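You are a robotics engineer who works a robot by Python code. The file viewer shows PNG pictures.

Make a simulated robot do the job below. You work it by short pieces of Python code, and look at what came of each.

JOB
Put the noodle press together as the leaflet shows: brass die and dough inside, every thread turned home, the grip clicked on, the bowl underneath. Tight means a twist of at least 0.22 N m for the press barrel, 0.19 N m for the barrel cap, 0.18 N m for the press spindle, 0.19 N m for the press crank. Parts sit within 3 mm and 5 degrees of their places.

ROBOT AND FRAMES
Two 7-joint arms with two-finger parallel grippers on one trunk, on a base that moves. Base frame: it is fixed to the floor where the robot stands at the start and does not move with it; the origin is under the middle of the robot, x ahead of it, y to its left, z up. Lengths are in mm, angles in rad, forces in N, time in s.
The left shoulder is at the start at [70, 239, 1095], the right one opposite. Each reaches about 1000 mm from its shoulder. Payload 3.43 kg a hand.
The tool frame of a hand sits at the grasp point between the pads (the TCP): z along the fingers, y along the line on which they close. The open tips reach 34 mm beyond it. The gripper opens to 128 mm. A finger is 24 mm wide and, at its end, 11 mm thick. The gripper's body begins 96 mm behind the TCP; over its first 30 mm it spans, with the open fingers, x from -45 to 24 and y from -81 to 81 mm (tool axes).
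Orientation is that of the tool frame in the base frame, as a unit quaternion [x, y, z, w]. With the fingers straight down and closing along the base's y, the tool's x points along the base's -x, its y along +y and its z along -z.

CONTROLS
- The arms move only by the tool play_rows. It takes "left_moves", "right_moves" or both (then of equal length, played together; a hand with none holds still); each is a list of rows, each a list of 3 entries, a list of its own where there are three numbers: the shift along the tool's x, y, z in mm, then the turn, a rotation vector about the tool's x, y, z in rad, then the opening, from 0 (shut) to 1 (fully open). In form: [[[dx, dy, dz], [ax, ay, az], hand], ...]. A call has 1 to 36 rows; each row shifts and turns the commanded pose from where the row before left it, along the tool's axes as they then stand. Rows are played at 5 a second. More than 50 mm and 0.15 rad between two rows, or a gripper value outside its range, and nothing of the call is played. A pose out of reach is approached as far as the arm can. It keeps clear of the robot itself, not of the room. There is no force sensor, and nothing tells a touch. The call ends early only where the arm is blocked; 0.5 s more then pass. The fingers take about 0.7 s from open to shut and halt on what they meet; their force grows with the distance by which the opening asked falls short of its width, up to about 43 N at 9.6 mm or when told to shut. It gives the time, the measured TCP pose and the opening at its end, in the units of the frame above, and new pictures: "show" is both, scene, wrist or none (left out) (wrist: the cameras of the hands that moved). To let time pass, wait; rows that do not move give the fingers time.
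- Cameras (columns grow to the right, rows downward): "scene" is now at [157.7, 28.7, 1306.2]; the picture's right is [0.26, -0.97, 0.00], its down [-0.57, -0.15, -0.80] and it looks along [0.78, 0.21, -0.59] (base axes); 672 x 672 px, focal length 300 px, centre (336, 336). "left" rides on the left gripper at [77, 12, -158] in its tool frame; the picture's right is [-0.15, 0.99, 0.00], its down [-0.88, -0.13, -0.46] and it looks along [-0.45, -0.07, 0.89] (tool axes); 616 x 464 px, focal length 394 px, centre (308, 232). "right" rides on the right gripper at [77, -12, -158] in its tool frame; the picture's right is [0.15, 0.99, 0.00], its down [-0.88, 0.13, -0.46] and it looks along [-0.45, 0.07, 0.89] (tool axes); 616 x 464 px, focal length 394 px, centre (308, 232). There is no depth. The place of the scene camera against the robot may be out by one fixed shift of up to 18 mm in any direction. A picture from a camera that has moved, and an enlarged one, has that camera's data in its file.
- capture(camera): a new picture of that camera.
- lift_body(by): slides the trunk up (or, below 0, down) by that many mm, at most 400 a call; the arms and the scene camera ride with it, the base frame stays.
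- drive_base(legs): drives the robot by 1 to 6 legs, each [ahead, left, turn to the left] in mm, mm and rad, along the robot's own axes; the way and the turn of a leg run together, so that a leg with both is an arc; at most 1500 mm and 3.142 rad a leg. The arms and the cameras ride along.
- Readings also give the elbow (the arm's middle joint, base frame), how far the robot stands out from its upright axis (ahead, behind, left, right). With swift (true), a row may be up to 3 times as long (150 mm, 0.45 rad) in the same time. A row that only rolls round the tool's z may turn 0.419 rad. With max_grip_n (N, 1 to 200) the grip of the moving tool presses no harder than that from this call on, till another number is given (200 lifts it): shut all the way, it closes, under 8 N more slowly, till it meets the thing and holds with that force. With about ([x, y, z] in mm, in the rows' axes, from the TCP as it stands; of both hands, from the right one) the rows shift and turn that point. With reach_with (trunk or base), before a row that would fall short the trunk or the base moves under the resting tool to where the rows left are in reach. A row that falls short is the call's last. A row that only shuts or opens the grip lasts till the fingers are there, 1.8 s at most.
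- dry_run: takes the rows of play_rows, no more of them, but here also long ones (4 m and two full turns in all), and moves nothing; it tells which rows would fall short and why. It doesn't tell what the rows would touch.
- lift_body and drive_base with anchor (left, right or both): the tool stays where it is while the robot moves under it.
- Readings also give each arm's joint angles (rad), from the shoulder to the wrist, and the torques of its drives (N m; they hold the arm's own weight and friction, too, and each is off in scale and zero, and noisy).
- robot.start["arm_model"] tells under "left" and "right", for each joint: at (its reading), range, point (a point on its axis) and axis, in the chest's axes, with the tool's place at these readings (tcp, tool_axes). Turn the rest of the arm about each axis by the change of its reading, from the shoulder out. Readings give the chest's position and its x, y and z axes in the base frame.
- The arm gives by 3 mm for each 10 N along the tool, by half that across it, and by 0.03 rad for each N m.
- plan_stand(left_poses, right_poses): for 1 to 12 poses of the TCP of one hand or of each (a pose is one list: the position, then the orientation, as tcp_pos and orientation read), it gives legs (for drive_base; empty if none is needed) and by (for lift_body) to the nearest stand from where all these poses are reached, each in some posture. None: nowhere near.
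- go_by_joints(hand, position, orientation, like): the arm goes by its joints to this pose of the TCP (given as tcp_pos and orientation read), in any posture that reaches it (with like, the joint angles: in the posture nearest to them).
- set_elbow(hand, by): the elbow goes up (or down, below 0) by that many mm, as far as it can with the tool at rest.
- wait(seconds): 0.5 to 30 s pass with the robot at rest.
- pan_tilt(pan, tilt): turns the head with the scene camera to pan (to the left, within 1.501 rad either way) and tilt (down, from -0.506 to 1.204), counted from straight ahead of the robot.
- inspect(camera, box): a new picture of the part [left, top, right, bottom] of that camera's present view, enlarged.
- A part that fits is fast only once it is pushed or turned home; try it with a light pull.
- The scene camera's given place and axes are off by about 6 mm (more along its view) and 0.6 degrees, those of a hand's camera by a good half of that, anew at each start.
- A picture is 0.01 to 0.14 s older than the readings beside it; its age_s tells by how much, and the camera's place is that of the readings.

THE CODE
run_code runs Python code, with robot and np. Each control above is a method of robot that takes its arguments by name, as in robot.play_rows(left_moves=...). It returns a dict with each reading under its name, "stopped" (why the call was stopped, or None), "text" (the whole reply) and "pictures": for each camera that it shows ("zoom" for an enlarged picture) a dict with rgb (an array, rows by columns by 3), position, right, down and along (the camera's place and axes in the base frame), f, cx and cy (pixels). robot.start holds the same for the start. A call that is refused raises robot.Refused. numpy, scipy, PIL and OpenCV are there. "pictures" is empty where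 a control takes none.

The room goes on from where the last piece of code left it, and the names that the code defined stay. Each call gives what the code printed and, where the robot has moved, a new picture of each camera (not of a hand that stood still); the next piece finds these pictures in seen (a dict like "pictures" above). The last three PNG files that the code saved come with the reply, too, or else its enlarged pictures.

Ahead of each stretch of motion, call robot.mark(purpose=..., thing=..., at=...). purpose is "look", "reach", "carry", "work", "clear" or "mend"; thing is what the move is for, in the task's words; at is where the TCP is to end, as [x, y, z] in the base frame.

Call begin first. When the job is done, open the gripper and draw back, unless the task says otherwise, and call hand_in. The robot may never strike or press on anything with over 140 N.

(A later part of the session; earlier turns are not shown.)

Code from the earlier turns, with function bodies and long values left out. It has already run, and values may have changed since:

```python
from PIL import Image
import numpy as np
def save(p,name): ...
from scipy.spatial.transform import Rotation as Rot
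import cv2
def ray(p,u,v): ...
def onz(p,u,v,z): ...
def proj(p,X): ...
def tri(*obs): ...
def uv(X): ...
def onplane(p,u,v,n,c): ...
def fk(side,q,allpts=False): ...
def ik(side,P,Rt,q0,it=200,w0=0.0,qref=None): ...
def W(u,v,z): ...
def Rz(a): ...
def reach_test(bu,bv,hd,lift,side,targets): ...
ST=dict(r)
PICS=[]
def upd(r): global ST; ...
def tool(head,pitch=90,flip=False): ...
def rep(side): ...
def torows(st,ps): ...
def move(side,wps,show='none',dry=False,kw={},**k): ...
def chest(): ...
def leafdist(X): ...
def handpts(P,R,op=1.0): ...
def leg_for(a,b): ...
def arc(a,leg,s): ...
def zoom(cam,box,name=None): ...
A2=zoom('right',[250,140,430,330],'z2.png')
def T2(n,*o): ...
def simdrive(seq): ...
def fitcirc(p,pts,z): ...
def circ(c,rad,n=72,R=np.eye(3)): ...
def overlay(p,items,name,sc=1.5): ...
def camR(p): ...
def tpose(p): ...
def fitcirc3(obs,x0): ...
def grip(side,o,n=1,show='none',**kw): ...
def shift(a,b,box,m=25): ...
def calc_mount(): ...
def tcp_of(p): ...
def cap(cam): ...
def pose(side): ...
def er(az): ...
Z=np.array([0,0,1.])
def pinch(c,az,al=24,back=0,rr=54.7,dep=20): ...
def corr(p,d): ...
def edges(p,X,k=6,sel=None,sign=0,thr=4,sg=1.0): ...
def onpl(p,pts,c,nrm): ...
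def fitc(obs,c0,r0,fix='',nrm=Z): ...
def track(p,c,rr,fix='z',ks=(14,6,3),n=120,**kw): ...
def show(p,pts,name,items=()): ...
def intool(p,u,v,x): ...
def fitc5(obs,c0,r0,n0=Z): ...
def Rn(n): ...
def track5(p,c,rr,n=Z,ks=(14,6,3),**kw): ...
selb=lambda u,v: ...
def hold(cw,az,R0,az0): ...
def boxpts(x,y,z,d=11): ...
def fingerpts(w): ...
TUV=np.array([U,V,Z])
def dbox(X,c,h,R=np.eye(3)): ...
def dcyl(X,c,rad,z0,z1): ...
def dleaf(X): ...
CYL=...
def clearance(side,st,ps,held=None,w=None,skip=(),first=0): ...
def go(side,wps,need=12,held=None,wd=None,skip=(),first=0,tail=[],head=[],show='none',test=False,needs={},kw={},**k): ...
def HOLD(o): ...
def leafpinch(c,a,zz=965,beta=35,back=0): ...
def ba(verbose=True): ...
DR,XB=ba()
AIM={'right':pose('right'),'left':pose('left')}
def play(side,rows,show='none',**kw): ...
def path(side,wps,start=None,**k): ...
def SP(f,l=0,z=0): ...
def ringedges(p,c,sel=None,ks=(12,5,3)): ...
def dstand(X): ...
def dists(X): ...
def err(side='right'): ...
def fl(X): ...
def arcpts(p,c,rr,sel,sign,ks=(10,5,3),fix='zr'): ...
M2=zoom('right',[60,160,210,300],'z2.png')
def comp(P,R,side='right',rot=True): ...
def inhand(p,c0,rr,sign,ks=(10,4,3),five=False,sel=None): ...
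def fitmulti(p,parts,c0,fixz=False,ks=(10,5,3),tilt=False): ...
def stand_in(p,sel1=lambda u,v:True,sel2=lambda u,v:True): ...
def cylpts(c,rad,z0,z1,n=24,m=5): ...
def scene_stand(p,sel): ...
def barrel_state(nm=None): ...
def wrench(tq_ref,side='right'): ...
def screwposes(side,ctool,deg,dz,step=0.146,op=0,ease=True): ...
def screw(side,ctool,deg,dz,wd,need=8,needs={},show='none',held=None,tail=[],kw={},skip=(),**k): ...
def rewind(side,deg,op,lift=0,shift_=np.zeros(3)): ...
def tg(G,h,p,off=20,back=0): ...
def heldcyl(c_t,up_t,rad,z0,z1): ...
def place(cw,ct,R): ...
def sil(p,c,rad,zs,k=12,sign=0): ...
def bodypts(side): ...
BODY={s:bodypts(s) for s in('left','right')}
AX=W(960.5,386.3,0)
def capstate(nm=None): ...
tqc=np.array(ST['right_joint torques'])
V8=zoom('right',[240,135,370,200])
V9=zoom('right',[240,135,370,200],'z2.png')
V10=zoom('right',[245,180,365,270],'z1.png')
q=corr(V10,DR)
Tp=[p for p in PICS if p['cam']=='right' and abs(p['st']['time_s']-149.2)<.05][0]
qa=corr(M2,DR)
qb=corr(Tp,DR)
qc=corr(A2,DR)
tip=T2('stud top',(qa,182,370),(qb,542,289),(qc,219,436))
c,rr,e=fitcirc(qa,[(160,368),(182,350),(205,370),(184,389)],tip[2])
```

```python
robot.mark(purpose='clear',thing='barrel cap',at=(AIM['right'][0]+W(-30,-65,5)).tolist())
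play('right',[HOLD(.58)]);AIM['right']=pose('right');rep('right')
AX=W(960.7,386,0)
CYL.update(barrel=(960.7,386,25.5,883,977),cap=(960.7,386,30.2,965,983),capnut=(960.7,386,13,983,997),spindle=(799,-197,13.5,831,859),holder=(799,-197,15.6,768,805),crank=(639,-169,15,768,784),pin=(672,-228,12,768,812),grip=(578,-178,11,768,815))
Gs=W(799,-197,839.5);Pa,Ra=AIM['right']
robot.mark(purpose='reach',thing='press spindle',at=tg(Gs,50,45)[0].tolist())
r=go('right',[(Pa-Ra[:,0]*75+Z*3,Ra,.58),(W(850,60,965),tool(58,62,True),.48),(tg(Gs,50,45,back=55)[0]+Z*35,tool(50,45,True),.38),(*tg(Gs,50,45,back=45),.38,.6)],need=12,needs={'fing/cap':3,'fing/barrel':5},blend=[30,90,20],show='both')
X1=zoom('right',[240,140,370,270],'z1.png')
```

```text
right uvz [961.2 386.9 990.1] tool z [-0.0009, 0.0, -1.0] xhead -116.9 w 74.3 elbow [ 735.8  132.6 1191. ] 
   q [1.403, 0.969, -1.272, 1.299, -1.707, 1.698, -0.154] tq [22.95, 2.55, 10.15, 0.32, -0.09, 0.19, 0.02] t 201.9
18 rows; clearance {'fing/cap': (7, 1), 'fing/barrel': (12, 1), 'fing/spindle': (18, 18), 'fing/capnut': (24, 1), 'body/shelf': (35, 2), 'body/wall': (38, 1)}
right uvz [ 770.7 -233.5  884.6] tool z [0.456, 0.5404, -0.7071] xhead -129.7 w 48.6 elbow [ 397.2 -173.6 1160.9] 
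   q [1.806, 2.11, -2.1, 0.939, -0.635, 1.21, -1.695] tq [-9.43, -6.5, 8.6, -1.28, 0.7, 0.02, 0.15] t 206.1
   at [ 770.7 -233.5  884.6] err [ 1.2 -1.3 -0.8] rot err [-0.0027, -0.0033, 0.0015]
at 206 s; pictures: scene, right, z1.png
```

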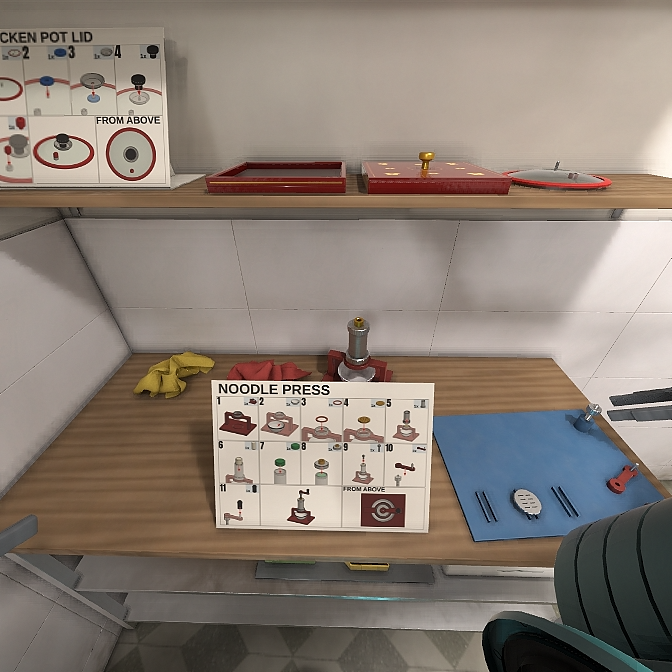

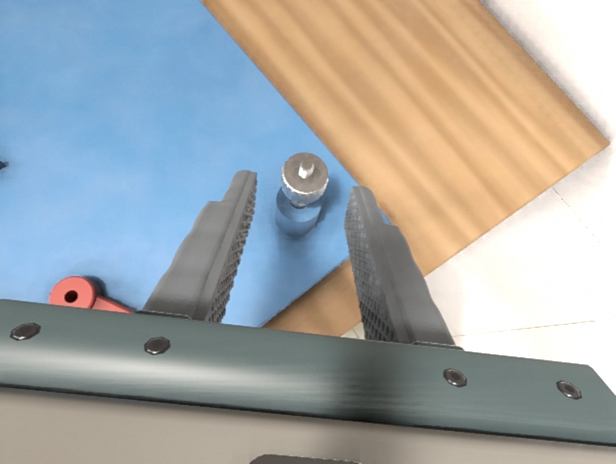

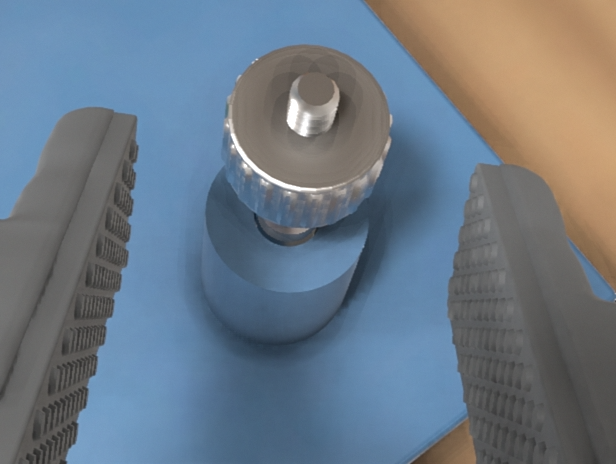

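```python
q=corr(X1,DR);qa=corr(M2,DR)
c,rr,e,pk=track(q,W(799,-197,848),13.2,sign=0,sel=lambda u,v:v<110,ks=(10,4,3));print('knob top',uv(c),rr,e)
cf,rf,e=fitc([(q,pk),(qa,np.array([(120,305),(150,372),(200,403),(235,410),(127,335)]))],c,13.2);print('two views',uv(cf),rf,e)
T2('stud top',(qa,182,370),(q,315,89))
for z in (802,805): c2,r2,e=fitcirc(q,[(205,215),(222,260),(260,287),(300,292),(345,270),(368,225)],z);print('holder top',uv(c2),r2)
c2,r2,e=fitcirc(q,[(202,275),(220,317),(270,343),(320,330),(345,300)],768);print('holder foot',uv(c2),r2)
X2=zoom('right',[40,265,150,330]);X3=zoom('scene',[570,395,650,510],'z2.png')
ck=cf;Gs=np.r_[c[:2]*.5+cf[:2]*.5,cf[2]-8];print(uv(Gs))
Pt,Rt=comp(*tg(Gs,50,45),rot=False)
r=go('right',[(Pt-Rt[:,2]*16,Rt,.34),(Pt,Rt,.3,.5)],need=8,needs={'fing/spindle':2},v=18,blend=0,tail=[HOLD(0)],show='wrist',kw=dict(max_grip_n=200))
X4=zoom('right',[235,155,375,295],'z1.png')
```

```text
knob top [ 802.4 -195.   848. ] 10.006855013856585 0.13788366405857744
two views [ 801.5 -195.9  850.1] 9.968686975713092 0.12403277613062968
stud top [ 800.5 -198.1  856.9] [1. 1.]
holder top [ 802.5 -197.4  802. ] 16.061821608696345
holder top [ 801.6 -198.3  805. ] 15.872962718852675
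holder foot [ 803.2 -197.5  768. ] 16.246194747722626
[ 802.  -195.5  842.1]
5 rows; clearance {'fing/spindle': (5, 5), 'fing/holder': (20, 5)}
right uvz [ 791.4 -205.9  856.6] tool z [0.449, 0.5435, -0.7093] xhead -129.9 w 25.7 elbow [ 408.9 -169.3 1144.7] 
   q [1.904, 2.091, -2.194, 0.969, -0.67, 1.141, -1.663] tq [-6.91, -9.68, 8.28, -1.22, 0.62, 0.2, 0.1] t 208.0
   at [ 791.4 -205.9  856.6] err [-0.2 -0.9 -0.5] rot err [-0.0003, 0.0044, 0.0045]
at 208 s; pictures: scene, right, z2.png, z1.png
```

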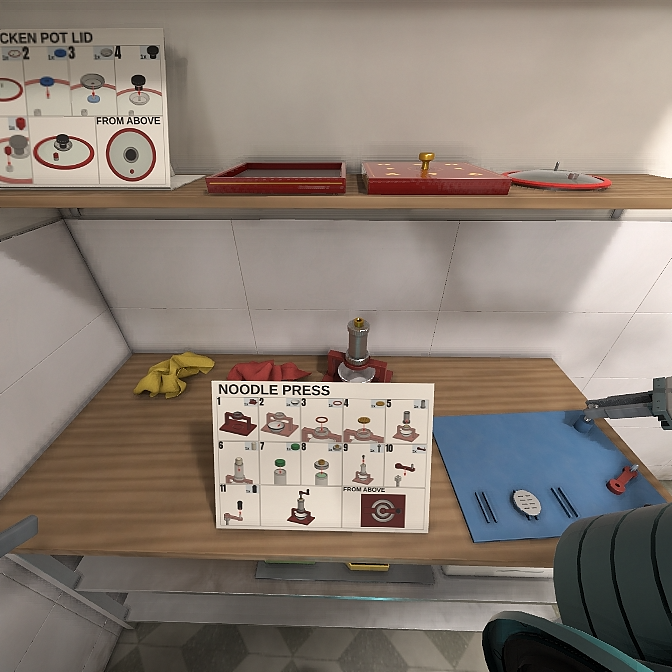

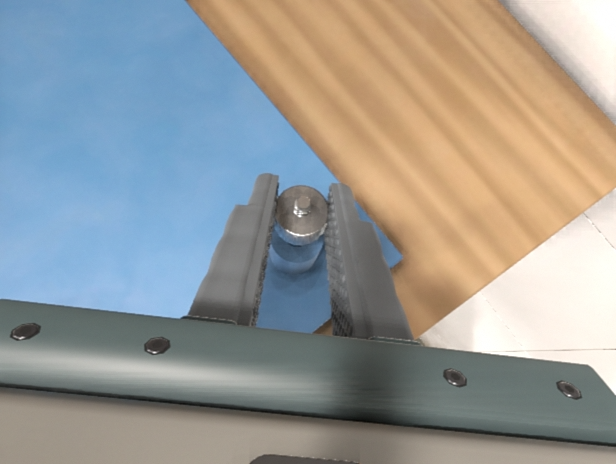

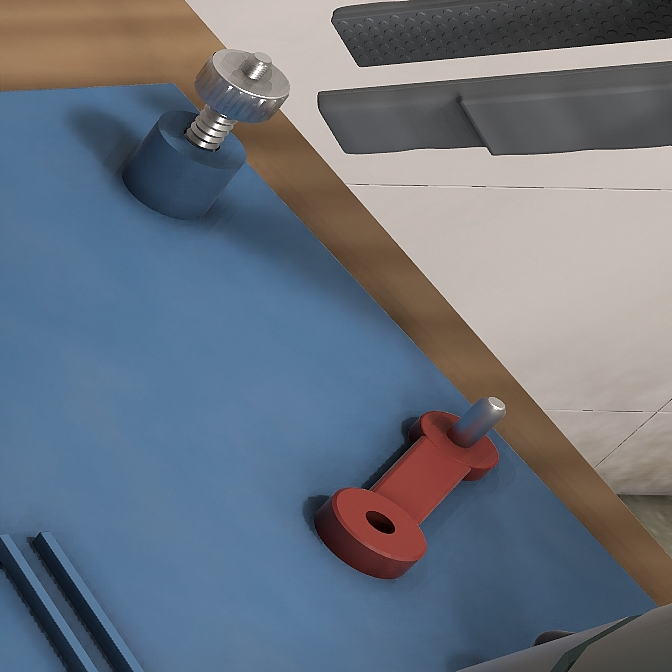

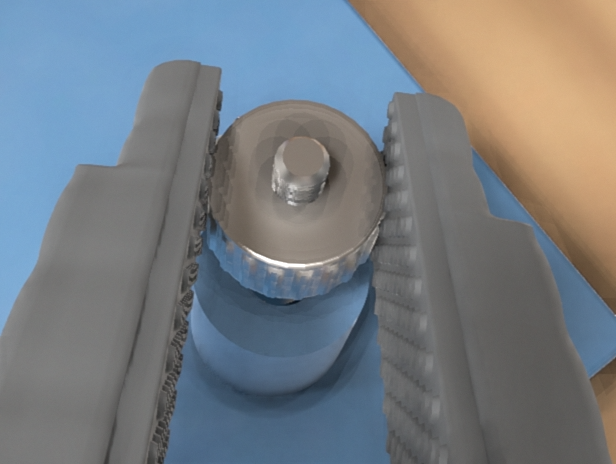

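```python
import inspect as _i
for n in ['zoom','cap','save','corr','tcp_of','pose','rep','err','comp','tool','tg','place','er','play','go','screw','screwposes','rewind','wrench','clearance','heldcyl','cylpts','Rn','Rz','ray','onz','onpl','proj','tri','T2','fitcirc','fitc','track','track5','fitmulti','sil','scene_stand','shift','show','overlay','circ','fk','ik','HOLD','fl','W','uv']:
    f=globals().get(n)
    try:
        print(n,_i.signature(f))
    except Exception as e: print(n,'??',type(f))
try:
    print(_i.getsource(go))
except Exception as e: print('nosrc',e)
print(CYL)
print(pose('right'))
print(list(PICS.keys())[-20:])
import time; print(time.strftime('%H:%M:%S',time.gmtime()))
```

```text
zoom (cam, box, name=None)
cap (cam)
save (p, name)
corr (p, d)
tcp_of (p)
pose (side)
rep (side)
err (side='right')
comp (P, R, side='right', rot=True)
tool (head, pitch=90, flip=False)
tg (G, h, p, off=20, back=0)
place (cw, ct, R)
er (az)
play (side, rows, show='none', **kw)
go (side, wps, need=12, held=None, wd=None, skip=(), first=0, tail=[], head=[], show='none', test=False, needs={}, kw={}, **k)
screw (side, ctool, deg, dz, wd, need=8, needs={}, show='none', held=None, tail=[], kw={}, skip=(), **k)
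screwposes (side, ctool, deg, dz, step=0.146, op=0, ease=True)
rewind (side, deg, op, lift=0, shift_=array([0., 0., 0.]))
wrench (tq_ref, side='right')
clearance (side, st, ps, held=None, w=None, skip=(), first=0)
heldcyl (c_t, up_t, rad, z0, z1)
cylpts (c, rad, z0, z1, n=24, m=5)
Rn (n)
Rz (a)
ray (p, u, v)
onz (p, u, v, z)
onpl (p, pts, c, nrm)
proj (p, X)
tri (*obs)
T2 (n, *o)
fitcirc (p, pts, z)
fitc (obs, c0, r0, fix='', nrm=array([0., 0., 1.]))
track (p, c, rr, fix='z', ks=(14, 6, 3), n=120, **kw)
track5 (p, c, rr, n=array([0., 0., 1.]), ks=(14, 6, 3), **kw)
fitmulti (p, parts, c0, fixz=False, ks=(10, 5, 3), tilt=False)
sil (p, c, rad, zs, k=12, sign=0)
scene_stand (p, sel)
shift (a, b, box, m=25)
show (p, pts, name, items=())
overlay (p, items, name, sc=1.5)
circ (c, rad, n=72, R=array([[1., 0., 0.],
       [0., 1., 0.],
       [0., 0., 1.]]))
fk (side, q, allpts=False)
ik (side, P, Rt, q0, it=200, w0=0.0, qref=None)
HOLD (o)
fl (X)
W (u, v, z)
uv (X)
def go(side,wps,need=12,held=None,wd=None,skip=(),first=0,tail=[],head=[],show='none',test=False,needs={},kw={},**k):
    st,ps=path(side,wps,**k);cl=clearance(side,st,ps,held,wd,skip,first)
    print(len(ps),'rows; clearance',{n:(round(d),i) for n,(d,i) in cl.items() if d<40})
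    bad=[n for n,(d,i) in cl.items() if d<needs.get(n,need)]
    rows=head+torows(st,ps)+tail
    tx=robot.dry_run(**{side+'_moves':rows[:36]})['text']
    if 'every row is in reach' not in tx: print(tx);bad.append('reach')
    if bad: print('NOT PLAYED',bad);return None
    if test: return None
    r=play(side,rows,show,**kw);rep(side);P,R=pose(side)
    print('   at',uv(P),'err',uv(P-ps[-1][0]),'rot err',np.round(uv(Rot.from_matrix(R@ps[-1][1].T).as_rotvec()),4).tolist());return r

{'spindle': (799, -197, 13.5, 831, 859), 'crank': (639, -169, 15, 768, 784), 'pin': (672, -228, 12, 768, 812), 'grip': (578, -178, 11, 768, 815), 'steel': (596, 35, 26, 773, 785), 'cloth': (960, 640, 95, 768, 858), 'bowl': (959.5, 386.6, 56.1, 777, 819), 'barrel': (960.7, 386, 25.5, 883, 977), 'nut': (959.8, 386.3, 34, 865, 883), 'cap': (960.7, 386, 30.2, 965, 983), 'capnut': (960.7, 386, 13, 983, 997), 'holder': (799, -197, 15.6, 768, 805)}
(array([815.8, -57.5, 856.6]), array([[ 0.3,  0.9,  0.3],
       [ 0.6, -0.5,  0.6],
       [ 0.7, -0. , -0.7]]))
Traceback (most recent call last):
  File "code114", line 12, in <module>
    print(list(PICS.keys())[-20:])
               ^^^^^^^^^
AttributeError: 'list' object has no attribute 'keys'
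at 208 s; pictures: none, as the robot has not moved
```

```python
p=cap('right');save(p,'r.png')
s=cap('scene');save(s,'s.png')
import glob,os
print(sorted(glob.glob('*.png'),key=os.path.getmtime)[-60:]);print(os.getcwd())
```

```text
['z3.png', 'z2.png', 'z1.png', 'r.png', 's.png']
/workdir/runs/start0
at 208 s; pictures: r.png, s.png
```

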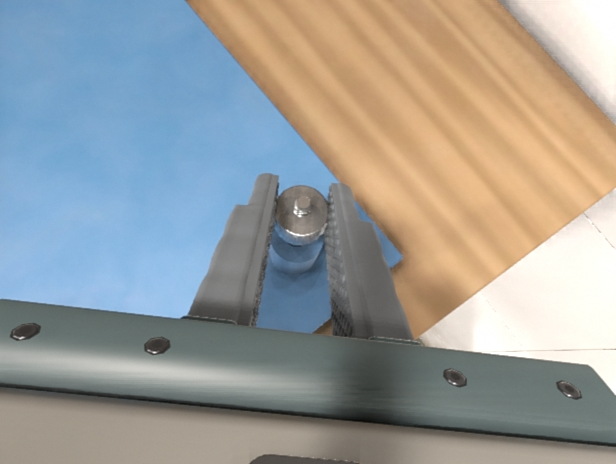

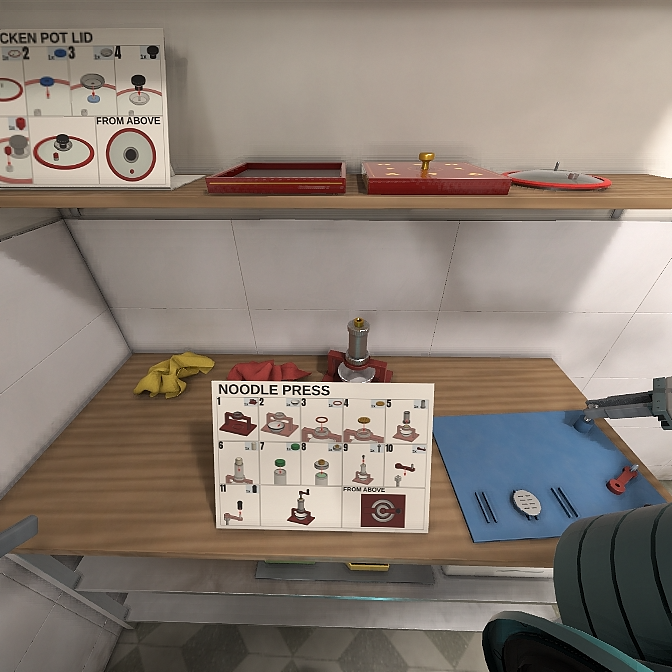

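```python
L1=zoom('scene',[335,435,435,490],'z1.png');L2=zoom('scene',[212,475,350,535],'z2.png');S0=zoom('scene',[555,375,625,445],'z3.png')
print(uv(S0['position']),S0['rgb'].shape)
```

```text
[ 271.3  425.2 1436.3] (672, 672, 3)
at 208 s; pictures: z1.png, z2.png, z3.png
```

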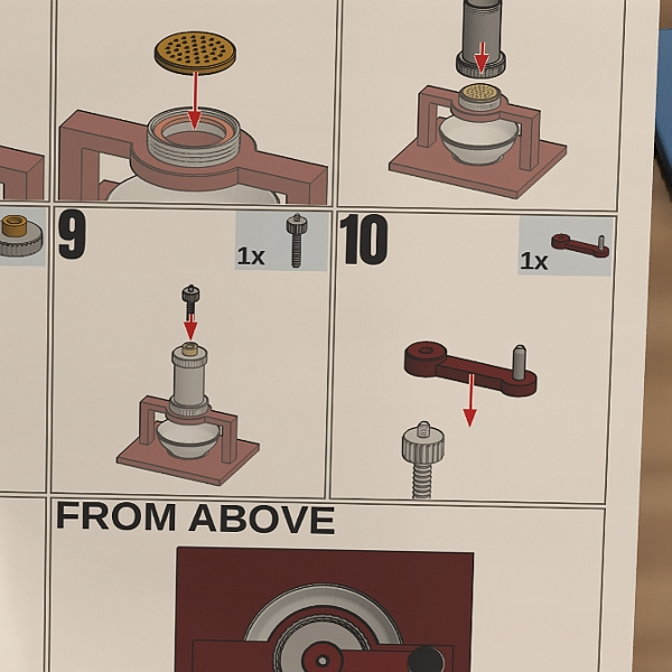

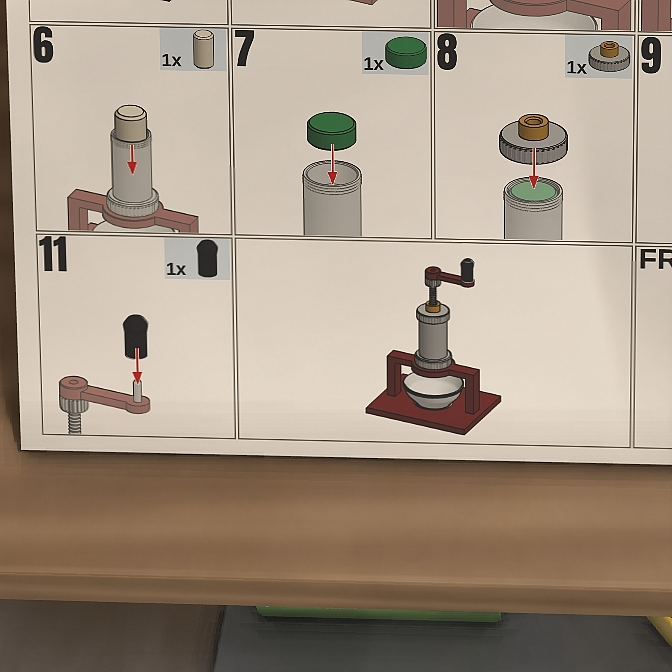

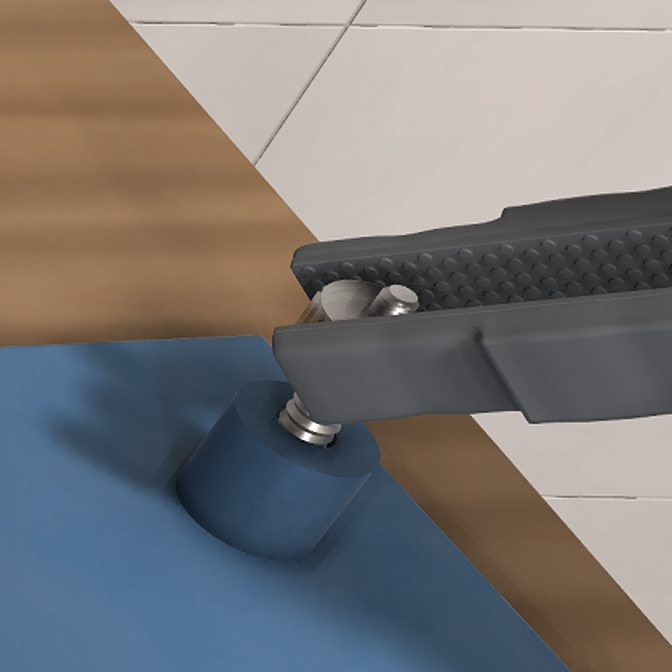

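```python
X5=corr(zoom('right',[255,165,350,285],'z1.png'),DR)
print(X5['rgb'].shape,X5['f'],uv(X5['position']))
P,R=tcp_of(zoom('right',[255,165,350,285]));print(uv(P))
```

```text
(464, 616, 3) 1522.0 [ 747.3 -245.2 1029.3]
[ 791.4 -205.9  856.6]
at 208 s; pictures: z1.png
```

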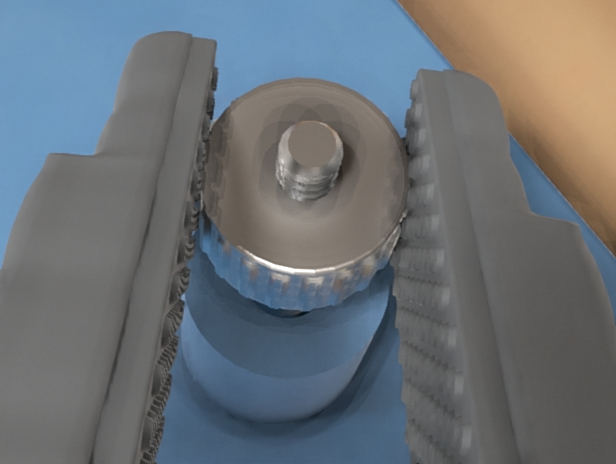

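```python
pts=np.array([(305,78.5),(270,84),(240,99),(219,120),(340,85),(370,101),(392,125),(403,150),(305,274),(275,270),(245,257),(220,236),(207,212),(340,269),(370,254),(393,230),(405,205)])
for z in(844,848,852):
    c,rr,e=fitcirc(X5,pts,z);print(z,uv(c),rr,e)
c,rr,e=fitc([(X5,pts)],W(801,-197,848),13.4,'r');print(uv(c),rr,e)
ps_=np.array([(288,146),(337,146),(312,123),(312,169),(295,130),(330,163),(329,129),(295,162)])
for z in(854,856,858,860,862):
    c2,r2,e=fitcirc(X5,ps_,z);print(z,uv(c2),r2,e)
P,R=pose('right');print('tool',R.T@(c-P),R.T@Z)
# holder
ph=np.array([(180,350),(192,378),(220,404),(255,418),(290,421),(325,411),(350,388)])
print([ (uv(a[0]),a[1]) for a in [fitcirc(X5,ph,768)]])
ph=np.array([(186,310),(200,340),(225,362),(255,374),(290,378),(325,370),(355,352),(378,322),(388,290)])
print([ (uv(a[0]),a[1]) for a in [fitcirc(X5,ph,z) for z in(796,800,804)]])
```

```text
844 [ 799.9 -195.5  844. ] 13.66768903559094 0.14498875795635388
848 [ 798.8 -196.6  848. ] 13.372688909553622 0.14185935533653277
852 [ 797.6 -197.7  852. ] 13.077688783511757 0.13872995271669217
[ 798.9 -196.5  847.5] 13.4 0.10368455971956791
854 [ 800.  -195.6  854. ] 3.0745900582833245 0.032168249023027895
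856 [ 799.4 -196.1  856. ] 3.039516925369553 0.03180129237123645
858 [ 798.8 -196.7  858. ] 3.0044437925925593 0.03143433571963798
860 [ 798.2 -197.3  860. ] 2.9693706596109277 0.03106737906796527
862 [ 797.6 -197.8  862. ] 2.9342975266786104 0.030700422416223224
tool [ 2.1 -0.3 14.9] [ 0.7 -0.  -0.7]
[(array([ 801.3, -196. ,  768. ]), np.float64(17.61587054286994))]
[(array([ 801. , -195.3,  796. ]), np.float64(16.901655965515506)), (array([ 800.1, -196.1,  800. ]), np.float64(16.611902344802118)), (array([ 799.2, -197. ,  804. ]), np.float64(16.322148724107144))]
at 208 s; pictures: none, as the robot has not moved
```

```python
P,R=pose('right');KT=R.T@(W(798.8,-196.6,848)-P);UPT=R.T@Z;print(KT,UPT)
CYL.pop('spindle',None)
Pa,Ra=AIM['right']
robot.mark(purpose='carry',thing='press spindle',at=(Pa+Z*70).tolist())
r=go('right',[(Pa+Z*45,Ra,0,.3),(Pa+Z*70,Ra,0,.5)],wd=26,need=5)
X6=corr(zoom('right',[255,165,350,285],'z1.png'),DR)
S1=zoom('scene',[565,350,645,440],'z2.png')
```

```text
[ 2.3 -0.3 14.4] [ 0.7 -0.  -0.7]
6 rows; clearance {'fing/holder': (22, 1)}
right uvz [ 789.3 -204.2  927.6] tool z [0.4544, 0.5404, -0.7082] xhead -129.7 w 25.6 elbow [ 391.9 -179.  1187.3] 
   q [1.702, 2.124, -1.958, 1.096, -0.681, 1.154, -1.555] tq [-8.32, -2.71, 9.57, -1.13, 0.96, 0.17, 0.03] t 210.6
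   at [ 789.3 -204.2  927.6] err [-2.4  0.7  0.6] rot err [-0.0033, -0.0016, 0.0023]
at 211 s; pictures: scene, right, z1.png, z2.png
```

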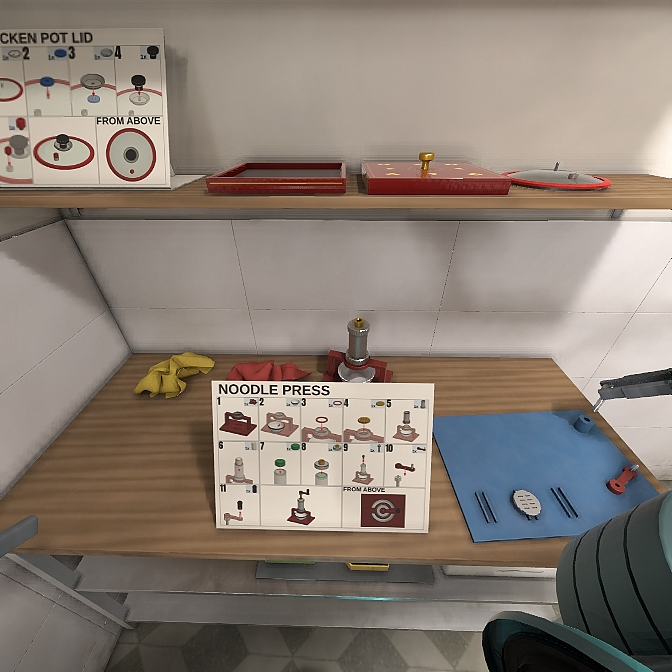

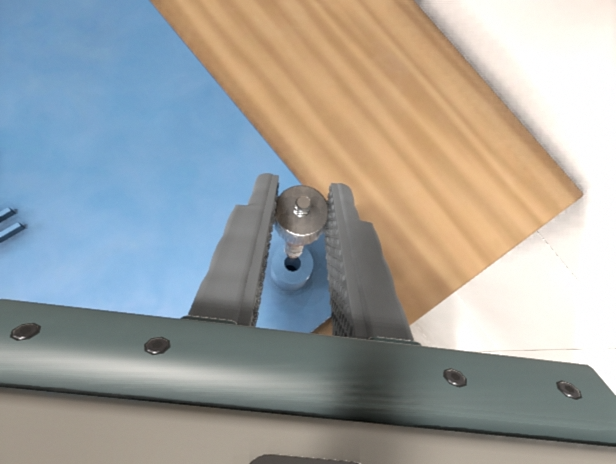

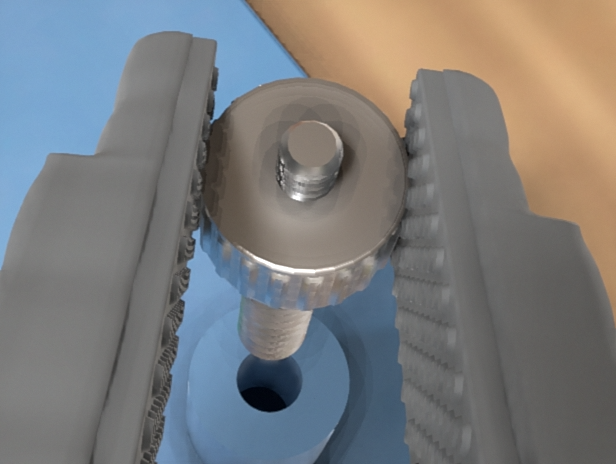

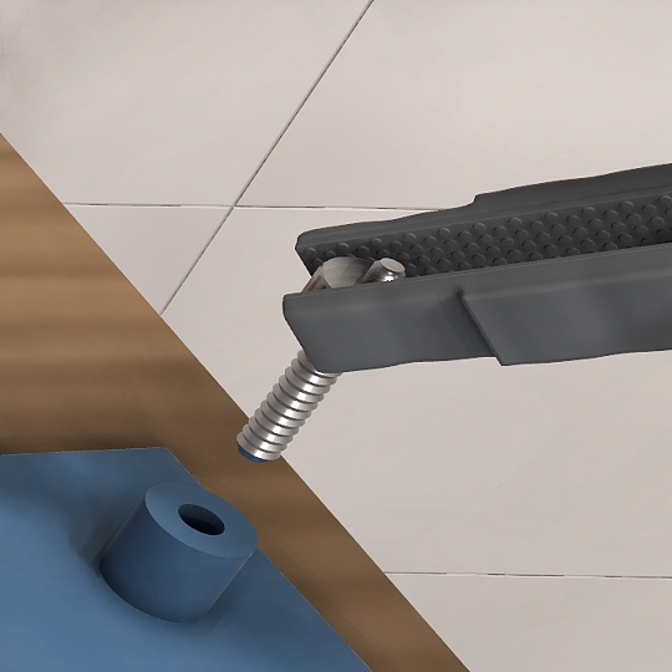

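```python
P,R=tcp_of(zoom('right',[255,165,350,285]))
kc,rr,e=fitc([(X6,pts)],P+R@KT,13.4,'r');print('knob',uv(kc),R.T@(kc-P))
kc=onz(X6,*proj(X6,kc),(P+R@KT)[2]);print(uv(kc))
stud=onz(X6,312,146,kc[2]+10);print('stud',uv(stud))
o,d=ray(S1,390,268);b=(stud-o)-d*((stud-o)@d);print('scene bias',uv(b))
S1b=dict(S1);S1b['position']=S1['position']+b
for L in(70,72,74,76,78,80,82):
    print(L,proj(S1b,kc-Z*L),proj(X6,kc-Z*L))
items=[circ(kc-Z*z,5.6,36) for z in(50,60,70,76)]+[circ(kc,13.4,72),circ(kc-Z*17,13.4,72),circ(kc+Z*10,3,24)]
overlay(S1b,items,'z2.png');overlay(X6,items,'z1.png',2)
```

```text
knob [ 796.8 -194.9  918.7] [ 2.2 -0.3 14.8]
[ 796.7 -195.   919.1]
stud [ 796.6 -195.   929.1]
scene bias [11.1 13.2 -5.3]
70 [261.3 440. ] [266.2 319.4]
72 [258.3 444. ] [265.4 322.4]
74 [255.3 448. ] [264.6 325.4]
76 [252.3 452. ] [263.8 328.4]
78 [249.3 456. ] [263.  331.3]
80 [246.4 460. ] [262.3 334.2]
82 [243.4 464. ] [261.5 337.1]
at 211 s; pictures: z2.png, z1.png
```

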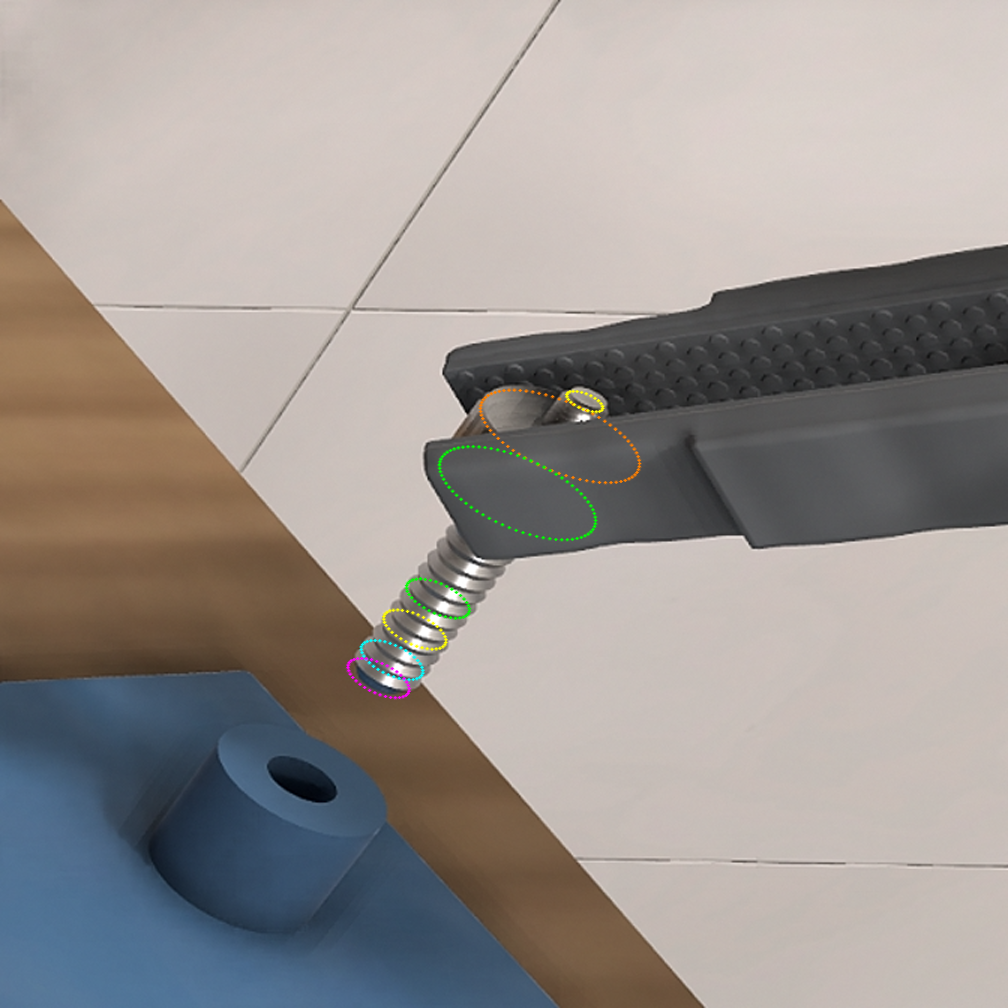

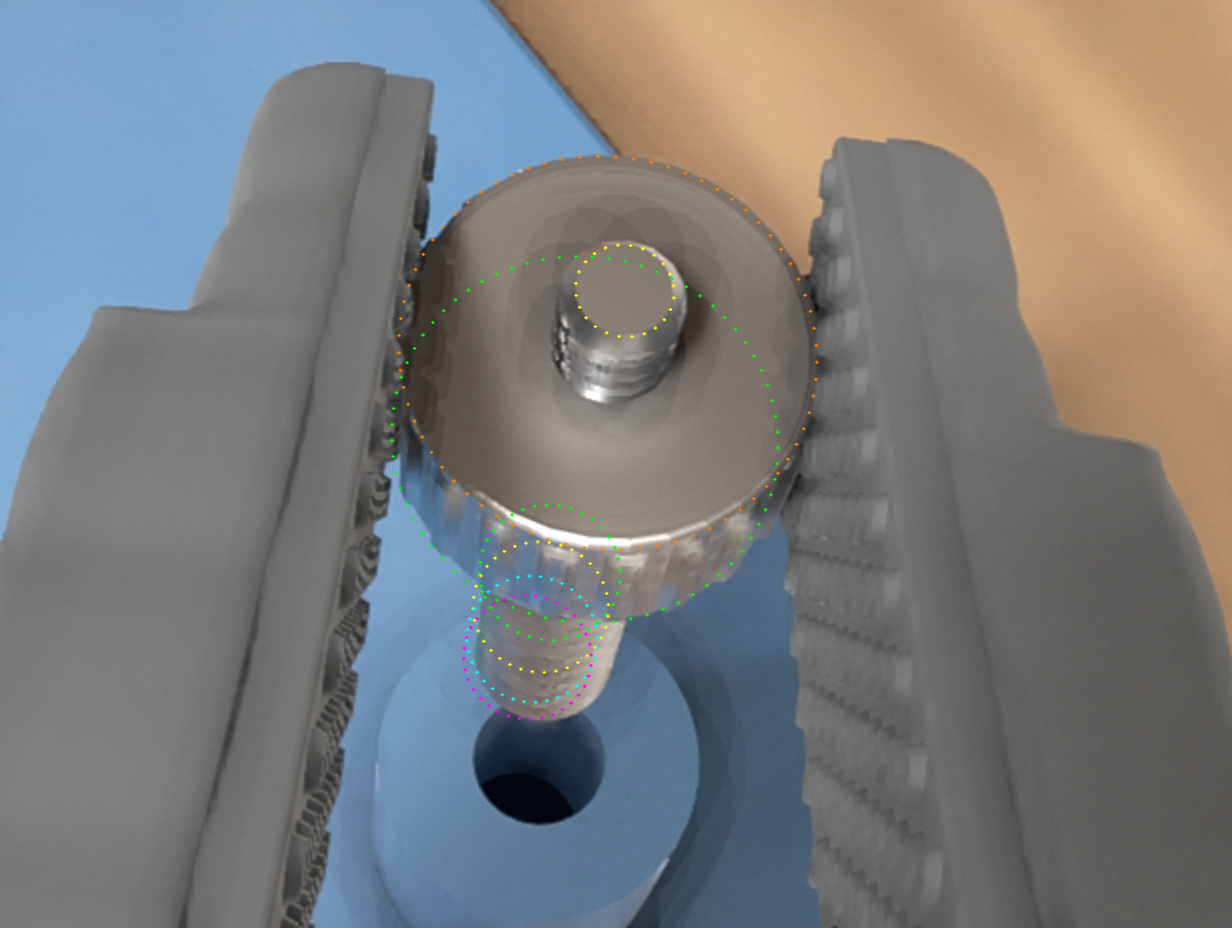

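```python
tc,rr_,e,pe=track(X6,onz(X6,272,328,kc[2]-74),5.8,fix='zr',ks=(6,4,3),sel=lambda u,v:v>328)
print(uv(tc),uv(tc-kc),e,len(pe),proj(S1b,tc))
show(X6,pe,'z1.png',[circ(tc,5.8,36)])
TIPT=R.T@(tc-P);KT=R.T@(kc-P);UPT=(KT-TIPT)/np.linalg.norm(KT-TIPT);print(KT,TIPT,np.round(UPT,4).tolist())
print(BODY['right'].min(0),BODY['right'].max(0))
print(robot.start['arm_model']['right'])
```

```text
[ 797.5 -196.   845.1] [  0.8  -1.1 -74. ] 0.022869676684189155 60 [256.9 446.2]
[ 2.4 -0.3 14.4] [-50.1   0.8  66.6] [0.709, -0.0144, -0.7051]
[ -45.8  -84.  -281.7] [112.3  84.  -96. ]
{'at': [1.83015, 0.49532, -1.41302, 1.9237, -1.25751, 1.74899, -1.66679], 'range': [[-1.15192, 2.96706], [-0.40143, 2.56563], [-2.56563, 2.56563], [0.03491, 2.51327], [-2.86234, 2.86234], [-2.00713, 2.00713], [-3.00197, 3.00197]], 'point': [[66.1, -164.3, 0.4], [66.1, -240.5, 0.4], [175.3, -301.6, 29.7], [443.5, -415.9, 107.1], [484.2, -315.1, 136.5], [505.7, -91.0, 177.4], [506.0, -90.9, 122.4]], 'axis': [[0.0, -1.0, -0.0009], [0.26, 0.0009, -0.9656], [0.8495, -0.4756, 0.2283], [-0.3288, -0.139, 0.9341], [0.0935, 0.9794, 0.1787], [-0.9953, 0.0962, -0.0061], [0.0063, 0.0009, -1.0]], 'slides': [False, False, False, False, False, False, False], 'tcp': [507.1, -90.7, -58.6], 'tool_axes': [[-1.0, 0.0004, -0.0063], [0.0004, 1.0, 0.0009], [0.0063, 0.0009, -1.0]]}
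at 211 s; pictures: z1.png
```

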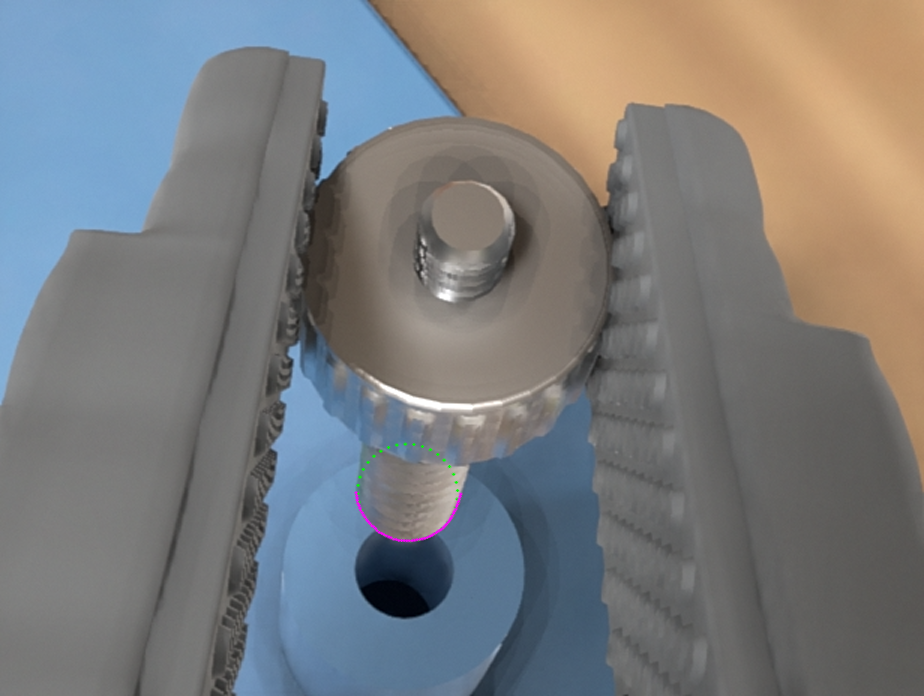

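```python
def level(h,p,upt):
    R=tool(h,p,True);return Rn(R@upt).T@R
def armsim(ps,q=None,side='right',every=1,verbose=True):
    q=np.array(q if q is not None else ST[side+'_joint angles']);C,CR=chest();out=[]
    for i,(P,R,*_) in enumerate(ps):
        q,e,pt=ik(side,CR.T@(P-C),CR.T@R,q);pw=C+pt@CR.T
        seg=np.vstack([np.linspace(pw[3],pw[5],14),np.linspace(pw[1],pw[3],8)]);D=dists(seg@TUV.T)
        if verbose and (i%every==0 or i==len(ps)-1): print(i,np.round(q,2).tolist(),'e%.3f'%e,'elb',uv(pw[3]).round(),'wr',uv(pw[5]).round(),{n:round(d.min()) for n,d in D.items() if d.min()<110})
    return q
HS=np.vstack([heldcyl(KT,UPT,13.5,-17,10),heldcyl(KT,UPT,6,-76,-17)])
NUT=W(960.7,386,997)
h0=100
Rh=level(h0,45,UPT);Ph,_=place(NUT+Z*12,TIPT,Rh);print(uv(Ph))
Pa,Ra=AIM['right']
wps=[(W(840,-60,1060),level(70,45,UPT),0),(Ph+W(-25,-120,2),level(95,45,UPT),0),(Ph,Rh,0,.7)]
go('right',wps,held=HS,wd=26,need=8,test=True)
st,ps=path('right',wps);q1=armsim(ps,every=3)
sv=AIM['right'];AIM['right']=place(NUT-Z*8,TIPT,Rh)
st,ps2=screwposes('right',TIPT,190,2);print({n:(round(d),i) for n,(d,i) in clearance('right',st,ps2,None,26).items() if d<60});armsim(ps2,q1,every=3);AIM['right']=sv
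```

```text
[ 963.2  374.4 1091.5]
18 rows; clearance {'body/shelf': (4, 15), 'held/capnut': (10, 18), 'body/wall': (16, 18), 'held/cap': (24, 18), 'held/barrel': (30, 18)}
NOT PLAYED ['body/shelf']
0 [1.68, 2.1, -1.92, 1.12, -0.69, 1.16, -1.53] e0.000 elb [ 398. -181. 1191.] wr [ 693. -323. 1106.] {}
3 [1.53, 2.03, -1.67, 1.26, -0.73, 1.27, -1.43] e0.000 elb [ 426. -176. 1225.] wr [ 753. -255. 1186.] {}
6 [1.47, 1.9, -1.49, 1.36, -0.78, 1.32, -1.31] e0.000 elb [ 482. -158. 1235.] wr [ 820. -157. 1233.] {'shelf': 84}
9 [1.47, 1.7, -1.42, 1.39, -0.83, 1.32, -1.22] e0.000 elb [ 557. -119. 1229.] wr [ 885.  -41. 1246.] {'shelf': 63}
12 [1.49, 1.45, -1.38, 1.3, -0.88, 1.37, -1.19] e0.000 elb [ 639.  -47. 1222.] wr [ 950.   81. 1258.] {'shelf': 51}
15 [1.51, 1.27, -1.38, 1.22, -0.92, 1.37, -1.16] e0.000 elb [ 685.   14. 1219.] wr [ 982.  171. 1258.] {'shelf': 51, 'wall': 106}
17 [1.52, 1.19, -1.38, 1.17, -0.93, 1.37, -1.16] e0.000 elb [ 702.   44. 1219.] wr [ 995.  210. 1258.] {'shelf': 51, 'wall': 93}
{'body/wall': (19, 1), 'body/shelf': (25, 1), 'fing/capnut': (40, 24), 'fing/cap': (54, 24), 'fing/barrel': (60, 24)}
0 [1.48, 1.22, -1.39, 1.24, -0.94, 1.26, -1.1] e0.000 elb [ 695.   31. 1213.] wr [ 982.  208. 1238.] {'shelf': 71, 'wall': 106}
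3 [1.52, 1.36, -1.47, 1.59, -1.23, 0.91, -0.48] e0.000 elb [ 662.  -19. 1219.] wr [ 905.  215. 1238.] {'shelf': 71}
6 [1.57, 1.39, -1.53, 1.84, -1.81, 0.86, 0.38] e0.000 elb [ 655.  -29. 1224.] wr [ 839.  254. 1237.] {'shelf': 74}
9 [1.58, 1.3, -1.54, 1.98, -2.22, 1.16, 1.07] e0.000 elb [ 677.    1. 1224.] wr [ 795.  318. 1237.] {'shelf': 94}
12 [1.58, 1.14, -1.55, 1.96, -2.34, 1.54, 1.52] e0.000 elb [ 711.   63. 1225.] wr [ 782.  393. 1237.] {'shelf': 104}
15 [1.58, 0.96, -1.54, 1.8, -2.32, 1.86, 1.84] e0.000 elb [ 737.  136. 1225.] wr [ 801.  468. 1237.] {'shelf': 91}
18 [1.76, 0.78, -1.85, 1.52, -2.05, 1.93, 2.2] e0.000 elb [ 745.  208. 1277.] wr [ 850.  527. 1236.] {'shelf': 70}
21 [1.8, 0.61, -2.02, 1.15, -1.78, 1.97, 2.41] e0.000 elb [ 742.  279. 1294.] wr [ 919.  560. 1236.] {'shelf': 50}
23 [1.81, 0.51, -2.15, 0.91, -1.61, 1.97, 2.46] e0.000 elb [ 736.  317. 1296.] wr [ 958.  565. 1236.] {'shelf': 44}
at 211 s; pictures: scene
```

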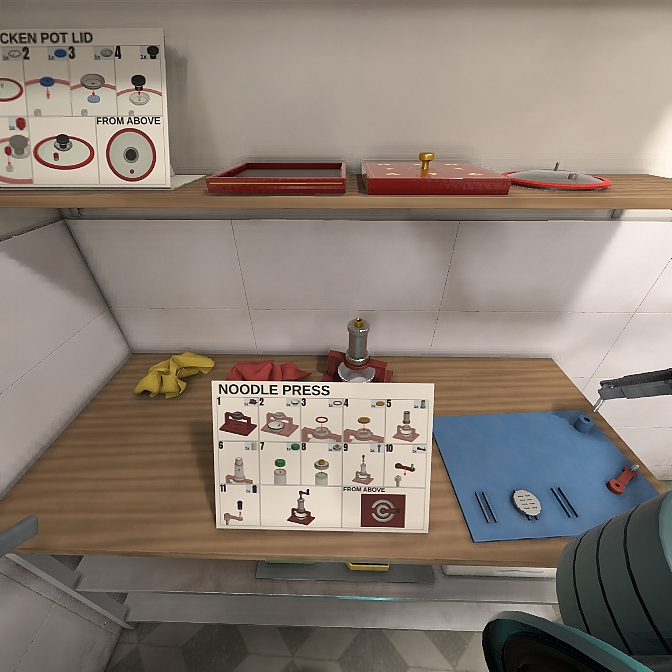

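```python
h0=97
def rs(h,dp):   # hand with the spindle upright, then flatter by dp degrees
    R=level(h,45,UPT);return Rot.from_rotvec(np.cross(er(h),Z)*np.radians(dp)).as_matrix()@R
Rh=rs(h0,2);print(uv(Rh[:,2]).round(3).tolist());Ph,_=place(NUT+Z*10,TIPT,Rh)
R2=rs(h0-3,6);P2,_=place(NUT+W(-3,-30,22),TIPT,R2)
R1=rs(72,6)
wps=[(W(835,-50,1055),R1,0),(P2,R2,0),(Ph,Rh,0,.35)]
robot.mark(purpose='carry',thing='press spindle',at=Ph.tolist())
r=go('right',wps,held=HS,wd=26,need=10,needs={'held/capnut':6},blend=[80,20])
if r:
    X7=corr(zoom('right',[255,190,345,290],'z1.png'),DR);S2=zoom('scene',[335,280,385,330],'z2.png')
```

```text
[-0.099, 0.727, -0.68]
18 rows; clearance {'body/shelf': (6, 15), 'held/capnut': (8, 18), 'held/cap': (22, 18), 'body/wall': (23, 18), 'held/barrel': (28, 18)}
NOT PLAYED ['body/shelf']
at 211 s; pictures: scene
```

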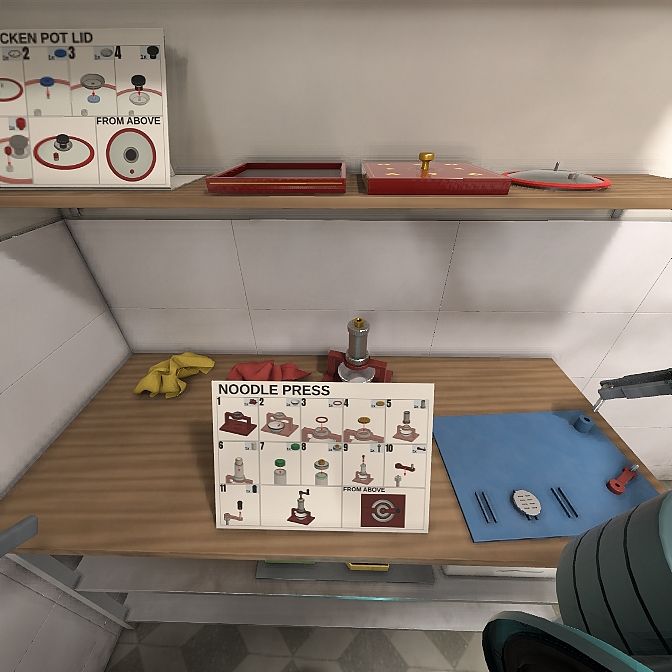

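```python
for nm,(P_,R_) in dict(h=(Ph,Rh),two=(P2,R2)).items():
    X=P_+BODY['right']@R_.T;i=np.argsort(-X[:,2])[:6];print(nm,uv(P_));print(np.c_[BODY['right'][i],X[i,2]])
    m=BODY['right'][:,0]<50;print('non-camera top',X[m,2].max())
print(dists(np.array([[960,300,1300.]]))['shelf'])
print(robot.start['text'][:3000])
```

```text
h [ 962.9  371.4 1089.1]
[[ 112.3    6.1 -188.4 1299.4]
 [ 112.3   -2.9 -187.7 1299. ]
 [ 112.3  -11.9 -187.  1298.7]
 [ 112.3  -20.9 -186.3 1298.3]
 [ 112.3  -29.8 -185.6 1298. ]
 [ 104.2    5.7 -192.4 1296.2]]
non-camera top 1295.5049110485957
two [ 959.5  335.6 1099.8]
[[ 112.3    6.1 -188.4 1305.3]
 [ 112.3   -2.9 -187.7 1305. ]
 [ 112.3  -11.9 -187.  1304.7]
 [ 112.3  -20.9 -186.3 1304.4]
 [ 112.3  -29.8 -185.6 1304.1]
 [ 104.2    5.7 -192.4 1301.6]]
non-camera top 1293.7487466920627
[9.]
time_s: 0.0
left_tcp_pos: [490.0, 392.9, 1114.6]
left_orientation: [-0.001, 1.0, 0.001, -0.001]
left_width: 128.0
left_joint angles: [-0.311, 2.29, 0.518, 1.869, 2.25, -1.47, 0.567]
left_joint torques: [12.94, 14.27, 8.11, -5.51, -0.06, -0.04, 0.05]
left_elbow: [189.1, 551.2, 1366.4]
right_tcp_pos: [515.0, -88.3, 1032.1]
right_orientation: [0.001, 1.0, -0.001, 0.0]
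right_width: 127.9
right_joint angles: [1.831, 0.496, -1.414, 1.923, -1.257, 1.749, -1.667]
right_joint torques: [22.56, -0.09, 9.6, -2.73, -0.2, 0.13, 0.03]
right_elbow: [449.5, -410.9, 1201.1]
trunk travel left (down, up): [-575.0, 365.0]
robot x, y, heading: [-0.1, -1.1, 0.003]
stands out: [561.0, 299.0, 641.0, 484.0]
chest position: [2.6, 1.0, 1094.9]
chest axes: [[1.0, 0.0, -0.0036], [0.0, 1.0, -0.0009], [0.0036, 0.0009, 1.0]]
head pan, tilt: [0.26, 0.632]
at 211 s; pictures: none, as the robot has not moved
```

```python
R2=rs(h0-3,4);P2,_=place(NUT+W(-3,-30,14),TIPT,R2)
wps=[(W(835,-50,1050),rs(72,4),0),(P2,R2,0),(Ph,Rh,0,.35)]
robot.mark(purpose='carry',thing='press spindle',at=Ph.tolist())
r=go('right',wps,held=HS,wd=26,need=9,needs={'held/capnut':6},blend=[80,20])
if r:
    X7=corr(zoom('right',[255,190,345,290],'z1.png'),DR);S2=zoom('scene',[335,280,385,330],'z2.png')
```

```text
18 rows; clearance {'held/capnut': (8, 18), 'body/shelf': (9, 16), 'held/cap': (22, 18), 'body/wall': (23, 18), 'held/barrel': (28, 18)}
right uvz [ 962.8  373.8 1091.2] tool z [-0.0915, 0.7277, -0.6798] xhead -83.8 w 25.6 elbow [ 689.4   22.6 1234. ] 
   q [1.597, 1.248, -1.532, 1.248, -0.845, 1.248, -1.15] tq [17.56, -0.01, 10.42, -0.22, 0.84, -0.36, 0.09] t 214.7
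   at [ 962.8  373.8 1091.2] err [-0.1  2.4  2.2] rot err [0.001, -0.0059, -0.0053]
at 215 s; pictures: scene, right, z1.png, z2.png
```

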